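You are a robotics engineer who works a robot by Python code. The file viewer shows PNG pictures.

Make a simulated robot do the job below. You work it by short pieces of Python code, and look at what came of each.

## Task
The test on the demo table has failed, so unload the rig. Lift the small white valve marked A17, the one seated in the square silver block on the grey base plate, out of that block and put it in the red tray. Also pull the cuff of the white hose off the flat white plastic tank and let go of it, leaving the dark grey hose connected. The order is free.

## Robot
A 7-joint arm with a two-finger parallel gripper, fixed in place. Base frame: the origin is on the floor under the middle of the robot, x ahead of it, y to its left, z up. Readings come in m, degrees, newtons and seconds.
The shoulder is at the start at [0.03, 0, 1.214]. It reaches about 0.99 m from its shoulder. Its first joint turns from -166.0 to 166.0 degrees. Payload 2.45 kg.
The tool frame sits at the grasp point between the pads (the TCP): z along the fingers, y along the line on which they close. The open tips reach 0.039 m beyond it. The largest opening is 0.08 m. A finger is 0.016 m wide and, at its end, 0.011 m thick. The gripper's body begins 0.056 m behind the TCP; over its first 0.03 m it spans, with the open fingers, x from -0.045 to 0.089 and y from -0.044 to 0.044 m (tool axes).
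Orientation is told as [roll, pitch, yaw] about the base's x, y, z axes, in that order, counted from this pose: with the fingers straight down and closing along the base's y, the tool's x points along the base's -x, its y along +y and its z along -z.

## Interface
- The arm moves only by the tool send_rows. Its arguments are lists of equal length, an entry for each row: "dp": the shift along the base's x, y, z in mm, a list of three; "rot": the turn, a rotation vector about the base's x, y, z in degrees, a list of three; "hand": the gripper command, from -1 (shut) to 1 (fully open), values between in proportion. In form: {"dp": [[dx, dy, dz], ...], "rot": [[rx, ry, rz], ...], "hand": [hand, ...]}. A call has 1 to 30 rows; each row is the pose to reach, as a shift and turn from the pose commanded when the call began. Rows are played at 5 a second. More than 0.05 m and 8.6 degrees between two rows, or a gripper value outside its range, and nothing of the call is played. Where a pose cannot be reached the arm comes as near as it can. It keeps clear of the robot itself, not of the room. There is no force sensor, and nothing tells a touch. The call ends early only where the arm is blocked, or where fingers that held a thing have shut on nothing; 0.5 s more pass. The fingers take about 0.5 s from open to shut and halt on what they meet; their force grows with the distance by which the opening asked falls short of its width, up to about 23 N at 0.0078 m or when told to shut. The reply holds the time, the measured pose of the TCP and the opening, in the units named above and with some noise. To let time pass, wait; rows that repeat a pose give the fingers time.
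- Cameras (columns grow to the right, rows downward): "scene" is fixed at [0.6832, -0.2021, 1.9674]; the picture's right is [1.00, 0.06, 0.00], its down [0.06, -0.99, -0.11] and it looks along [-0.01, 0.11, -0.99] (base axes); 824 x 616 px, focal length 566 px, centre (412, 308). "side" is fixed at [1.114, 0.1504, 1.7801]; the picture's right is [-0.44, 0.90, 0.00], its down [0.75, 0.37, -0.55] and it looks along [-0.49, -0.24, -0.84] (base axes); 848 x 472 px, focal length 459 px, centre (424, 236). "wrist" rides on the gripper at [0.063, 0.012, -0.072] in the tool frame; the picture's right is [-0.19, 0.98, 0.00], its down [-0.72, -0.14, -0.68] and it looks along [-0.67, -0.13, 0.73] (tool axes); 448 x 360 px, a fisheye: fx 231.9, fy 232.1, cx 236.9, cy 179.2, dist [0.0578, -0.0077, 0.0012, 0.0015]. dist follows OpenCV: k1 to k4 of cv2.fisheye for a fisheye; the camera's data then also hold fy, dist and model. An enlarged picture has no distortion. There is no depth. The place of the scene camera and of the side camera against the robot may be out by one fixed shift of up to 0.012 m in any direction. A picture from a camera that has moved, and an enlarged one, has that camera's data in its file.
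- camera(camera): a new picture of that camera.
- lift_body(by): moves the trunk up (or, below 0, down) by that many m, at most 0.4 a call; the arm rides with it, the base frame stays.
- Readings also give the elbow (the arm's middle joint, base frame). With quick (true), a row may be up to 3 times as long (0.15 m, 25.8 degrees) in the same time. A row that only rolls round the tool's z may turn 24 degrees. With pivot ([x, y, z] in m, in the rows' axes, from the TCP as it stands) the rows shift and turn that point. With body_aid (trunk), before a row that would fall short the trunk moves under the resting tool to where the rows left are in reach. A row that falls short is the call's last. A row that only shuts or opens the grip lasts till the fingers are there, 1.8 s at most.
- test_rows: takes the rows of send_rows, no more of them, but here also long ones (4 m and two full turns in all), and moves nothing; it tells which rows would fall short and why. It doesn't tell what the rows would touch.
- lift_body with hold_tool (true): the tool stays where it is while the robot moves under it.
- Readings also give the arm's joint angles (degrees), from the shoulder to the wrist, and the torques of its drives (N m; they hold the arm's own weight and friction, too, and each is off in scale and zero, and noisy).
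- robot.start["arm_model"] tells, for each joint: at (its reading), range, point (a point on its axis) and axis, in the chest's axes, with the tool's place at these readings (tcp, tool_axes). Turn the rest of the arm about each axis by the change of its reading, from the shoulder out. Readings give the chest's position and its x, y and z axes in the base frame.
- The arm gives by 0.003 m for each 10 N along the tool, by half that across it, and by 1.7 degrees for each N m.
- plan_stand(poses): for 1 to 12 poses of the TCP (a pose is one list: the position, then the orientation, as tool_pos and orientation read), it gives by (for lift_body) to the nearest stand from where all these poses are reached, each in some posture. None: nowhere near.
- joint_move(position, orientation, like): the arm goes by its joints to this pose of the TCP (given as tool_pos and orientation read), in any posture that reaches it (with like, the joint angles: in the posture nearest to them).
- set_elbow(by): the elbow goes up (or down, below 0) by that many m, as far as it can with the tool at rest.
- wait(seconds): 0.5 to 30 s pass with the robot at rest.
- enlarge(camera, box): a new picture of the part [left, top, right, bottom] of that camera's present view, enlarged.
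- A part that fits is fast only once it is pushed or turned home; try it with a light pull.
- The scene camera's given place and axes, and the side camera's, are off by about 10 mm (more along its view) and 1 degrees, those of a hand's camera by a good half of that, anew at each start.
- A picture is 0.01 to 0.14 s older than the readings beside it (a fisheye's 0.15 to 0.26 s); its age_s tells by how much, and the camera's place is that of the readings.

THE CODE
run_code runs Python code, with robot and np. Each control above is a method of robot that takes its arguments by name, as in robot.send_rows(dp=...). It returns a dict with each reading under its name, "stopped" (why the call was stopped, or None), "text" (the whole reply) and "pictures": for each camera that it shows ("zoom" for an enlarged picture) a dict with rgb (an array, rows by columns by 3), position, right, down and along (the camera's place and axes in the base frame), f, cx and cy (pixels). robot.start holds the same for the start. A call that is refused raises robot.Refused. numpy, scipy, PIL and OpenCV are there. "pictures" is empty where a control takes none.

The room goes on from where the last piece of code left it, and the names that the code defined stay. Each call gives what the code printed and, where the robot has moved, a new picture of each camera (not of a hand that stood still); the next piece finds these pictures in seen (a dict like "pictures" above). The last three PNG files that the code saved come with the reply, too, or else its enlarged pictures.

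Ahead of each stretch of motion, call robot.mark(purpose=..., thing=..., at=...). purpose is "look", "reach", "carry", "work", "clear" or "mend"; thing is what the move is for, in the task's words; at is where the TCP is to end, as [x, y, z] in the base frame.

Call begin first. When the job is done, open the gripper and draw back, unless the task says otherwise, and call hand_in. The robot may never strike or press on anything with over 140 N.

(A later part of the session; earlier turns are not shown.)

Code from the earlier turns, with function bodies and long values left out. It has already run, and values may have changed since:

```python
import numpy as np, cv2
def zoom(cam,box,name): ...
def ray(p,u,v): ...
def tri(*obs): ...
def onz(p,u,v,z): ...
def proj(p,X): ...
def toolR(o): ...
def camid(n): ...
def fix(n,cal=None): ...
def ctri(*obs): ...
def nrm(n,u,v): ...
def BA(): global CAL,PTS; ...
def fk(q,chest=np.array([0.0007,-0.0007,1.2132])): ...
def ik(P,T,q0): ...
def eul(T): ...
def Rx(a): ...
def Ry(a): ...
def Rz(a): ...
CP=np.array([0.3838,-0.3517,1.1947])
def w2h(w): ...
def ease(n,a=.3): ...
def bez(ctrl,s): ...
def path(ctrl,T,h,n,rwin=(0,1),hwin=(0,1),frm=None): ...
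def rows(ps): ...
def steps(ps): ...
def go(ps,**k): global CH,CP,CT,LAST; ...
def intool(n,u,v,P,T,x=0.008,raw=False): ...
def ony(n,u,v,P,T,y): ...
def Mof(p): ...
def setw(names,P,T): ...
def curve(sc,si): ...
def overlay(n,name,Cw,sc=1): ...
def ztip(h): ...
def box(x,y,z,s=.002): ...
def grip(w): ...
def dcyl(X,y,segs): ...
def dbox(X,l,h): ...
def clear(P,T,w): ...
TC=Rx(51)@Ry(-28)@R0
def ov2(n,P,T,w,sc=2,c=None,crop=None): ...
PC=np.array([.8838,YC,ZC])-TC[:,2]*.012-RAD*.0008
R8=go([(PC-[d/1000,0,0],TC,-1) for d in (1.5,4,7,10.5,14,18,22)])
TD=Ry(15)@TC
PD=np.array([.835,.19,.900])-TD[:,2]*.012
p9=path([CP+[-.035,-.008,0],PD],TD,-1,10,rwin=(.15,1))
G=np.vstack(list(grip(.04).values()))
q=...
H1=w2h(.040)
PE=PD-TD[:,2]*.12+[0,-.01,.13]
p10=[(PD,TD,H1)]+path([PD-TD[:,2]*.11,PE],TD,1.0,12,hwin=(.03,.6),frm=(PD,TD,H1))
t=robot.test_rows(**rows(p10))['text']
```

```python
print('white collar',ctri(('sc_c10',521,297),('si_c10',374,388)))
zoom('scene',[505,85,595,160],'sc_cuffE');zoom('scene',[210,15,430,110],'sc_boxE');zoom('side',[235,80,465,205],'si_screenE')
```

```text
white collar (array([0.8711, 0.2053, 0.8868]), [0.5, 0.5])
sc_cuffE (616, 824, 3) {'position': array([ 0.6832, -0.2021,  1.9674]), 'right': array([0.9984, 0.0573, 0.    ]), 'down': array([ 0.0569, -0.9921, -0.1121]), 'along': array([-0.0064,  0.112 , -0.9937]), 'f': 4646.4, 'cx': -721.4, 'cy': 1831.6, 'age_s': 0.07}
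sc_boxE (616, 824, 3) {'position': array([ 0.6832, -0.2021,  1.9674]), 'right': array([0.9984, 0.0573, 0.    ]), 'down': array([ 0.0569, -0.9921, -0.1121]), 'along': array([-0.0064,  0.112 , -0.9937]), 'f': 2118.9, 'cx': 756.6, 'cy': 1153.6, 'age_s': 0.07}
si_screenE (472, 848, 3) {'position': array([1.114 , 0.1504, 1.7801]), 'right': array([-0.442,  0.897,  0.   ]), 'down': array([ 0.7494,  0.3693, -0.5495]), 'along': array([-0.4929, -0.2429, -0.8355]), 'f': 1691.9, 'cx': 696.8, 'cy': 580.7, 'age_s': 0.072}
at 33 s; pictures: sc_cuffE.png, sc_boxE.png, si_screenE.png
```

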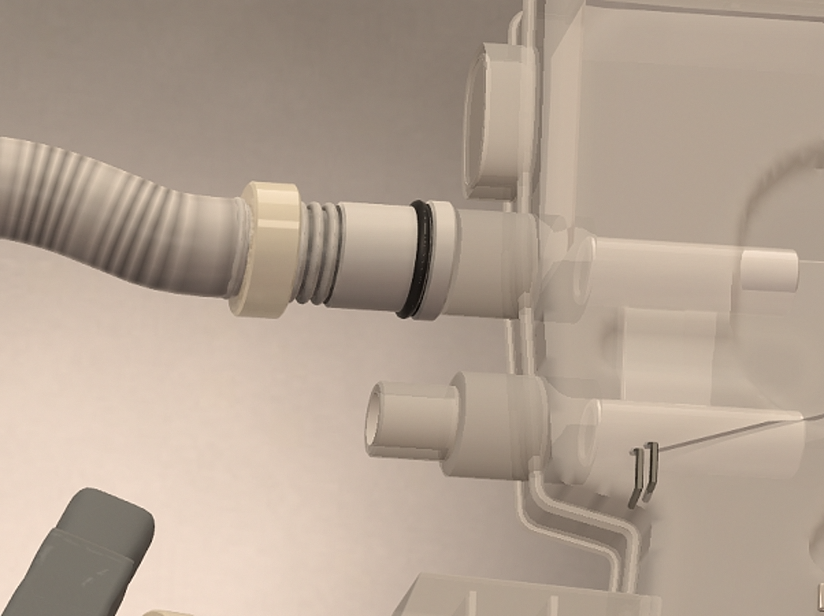

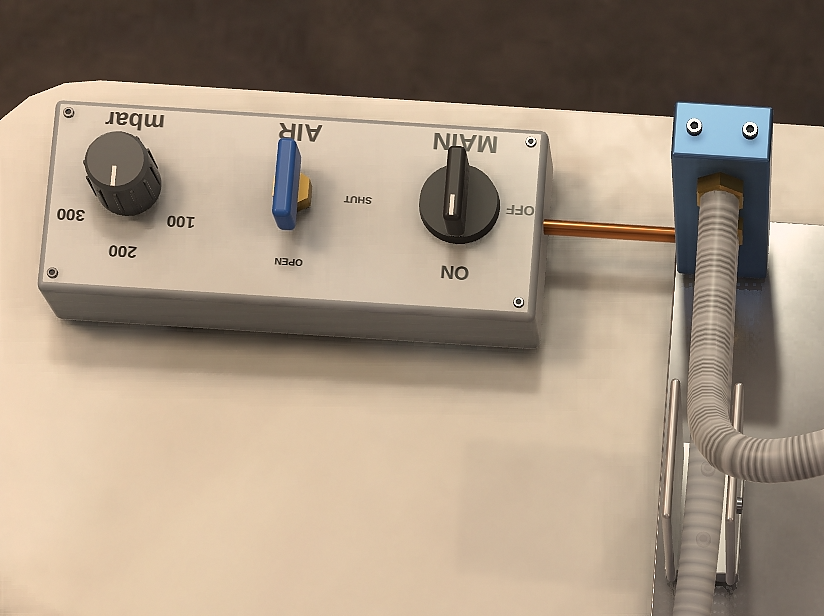

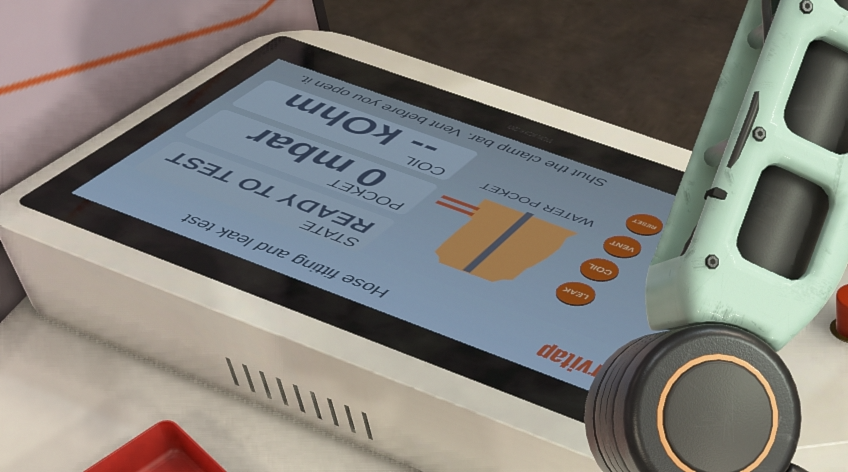

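Request:
hand_in()

```text
Handed in.
```

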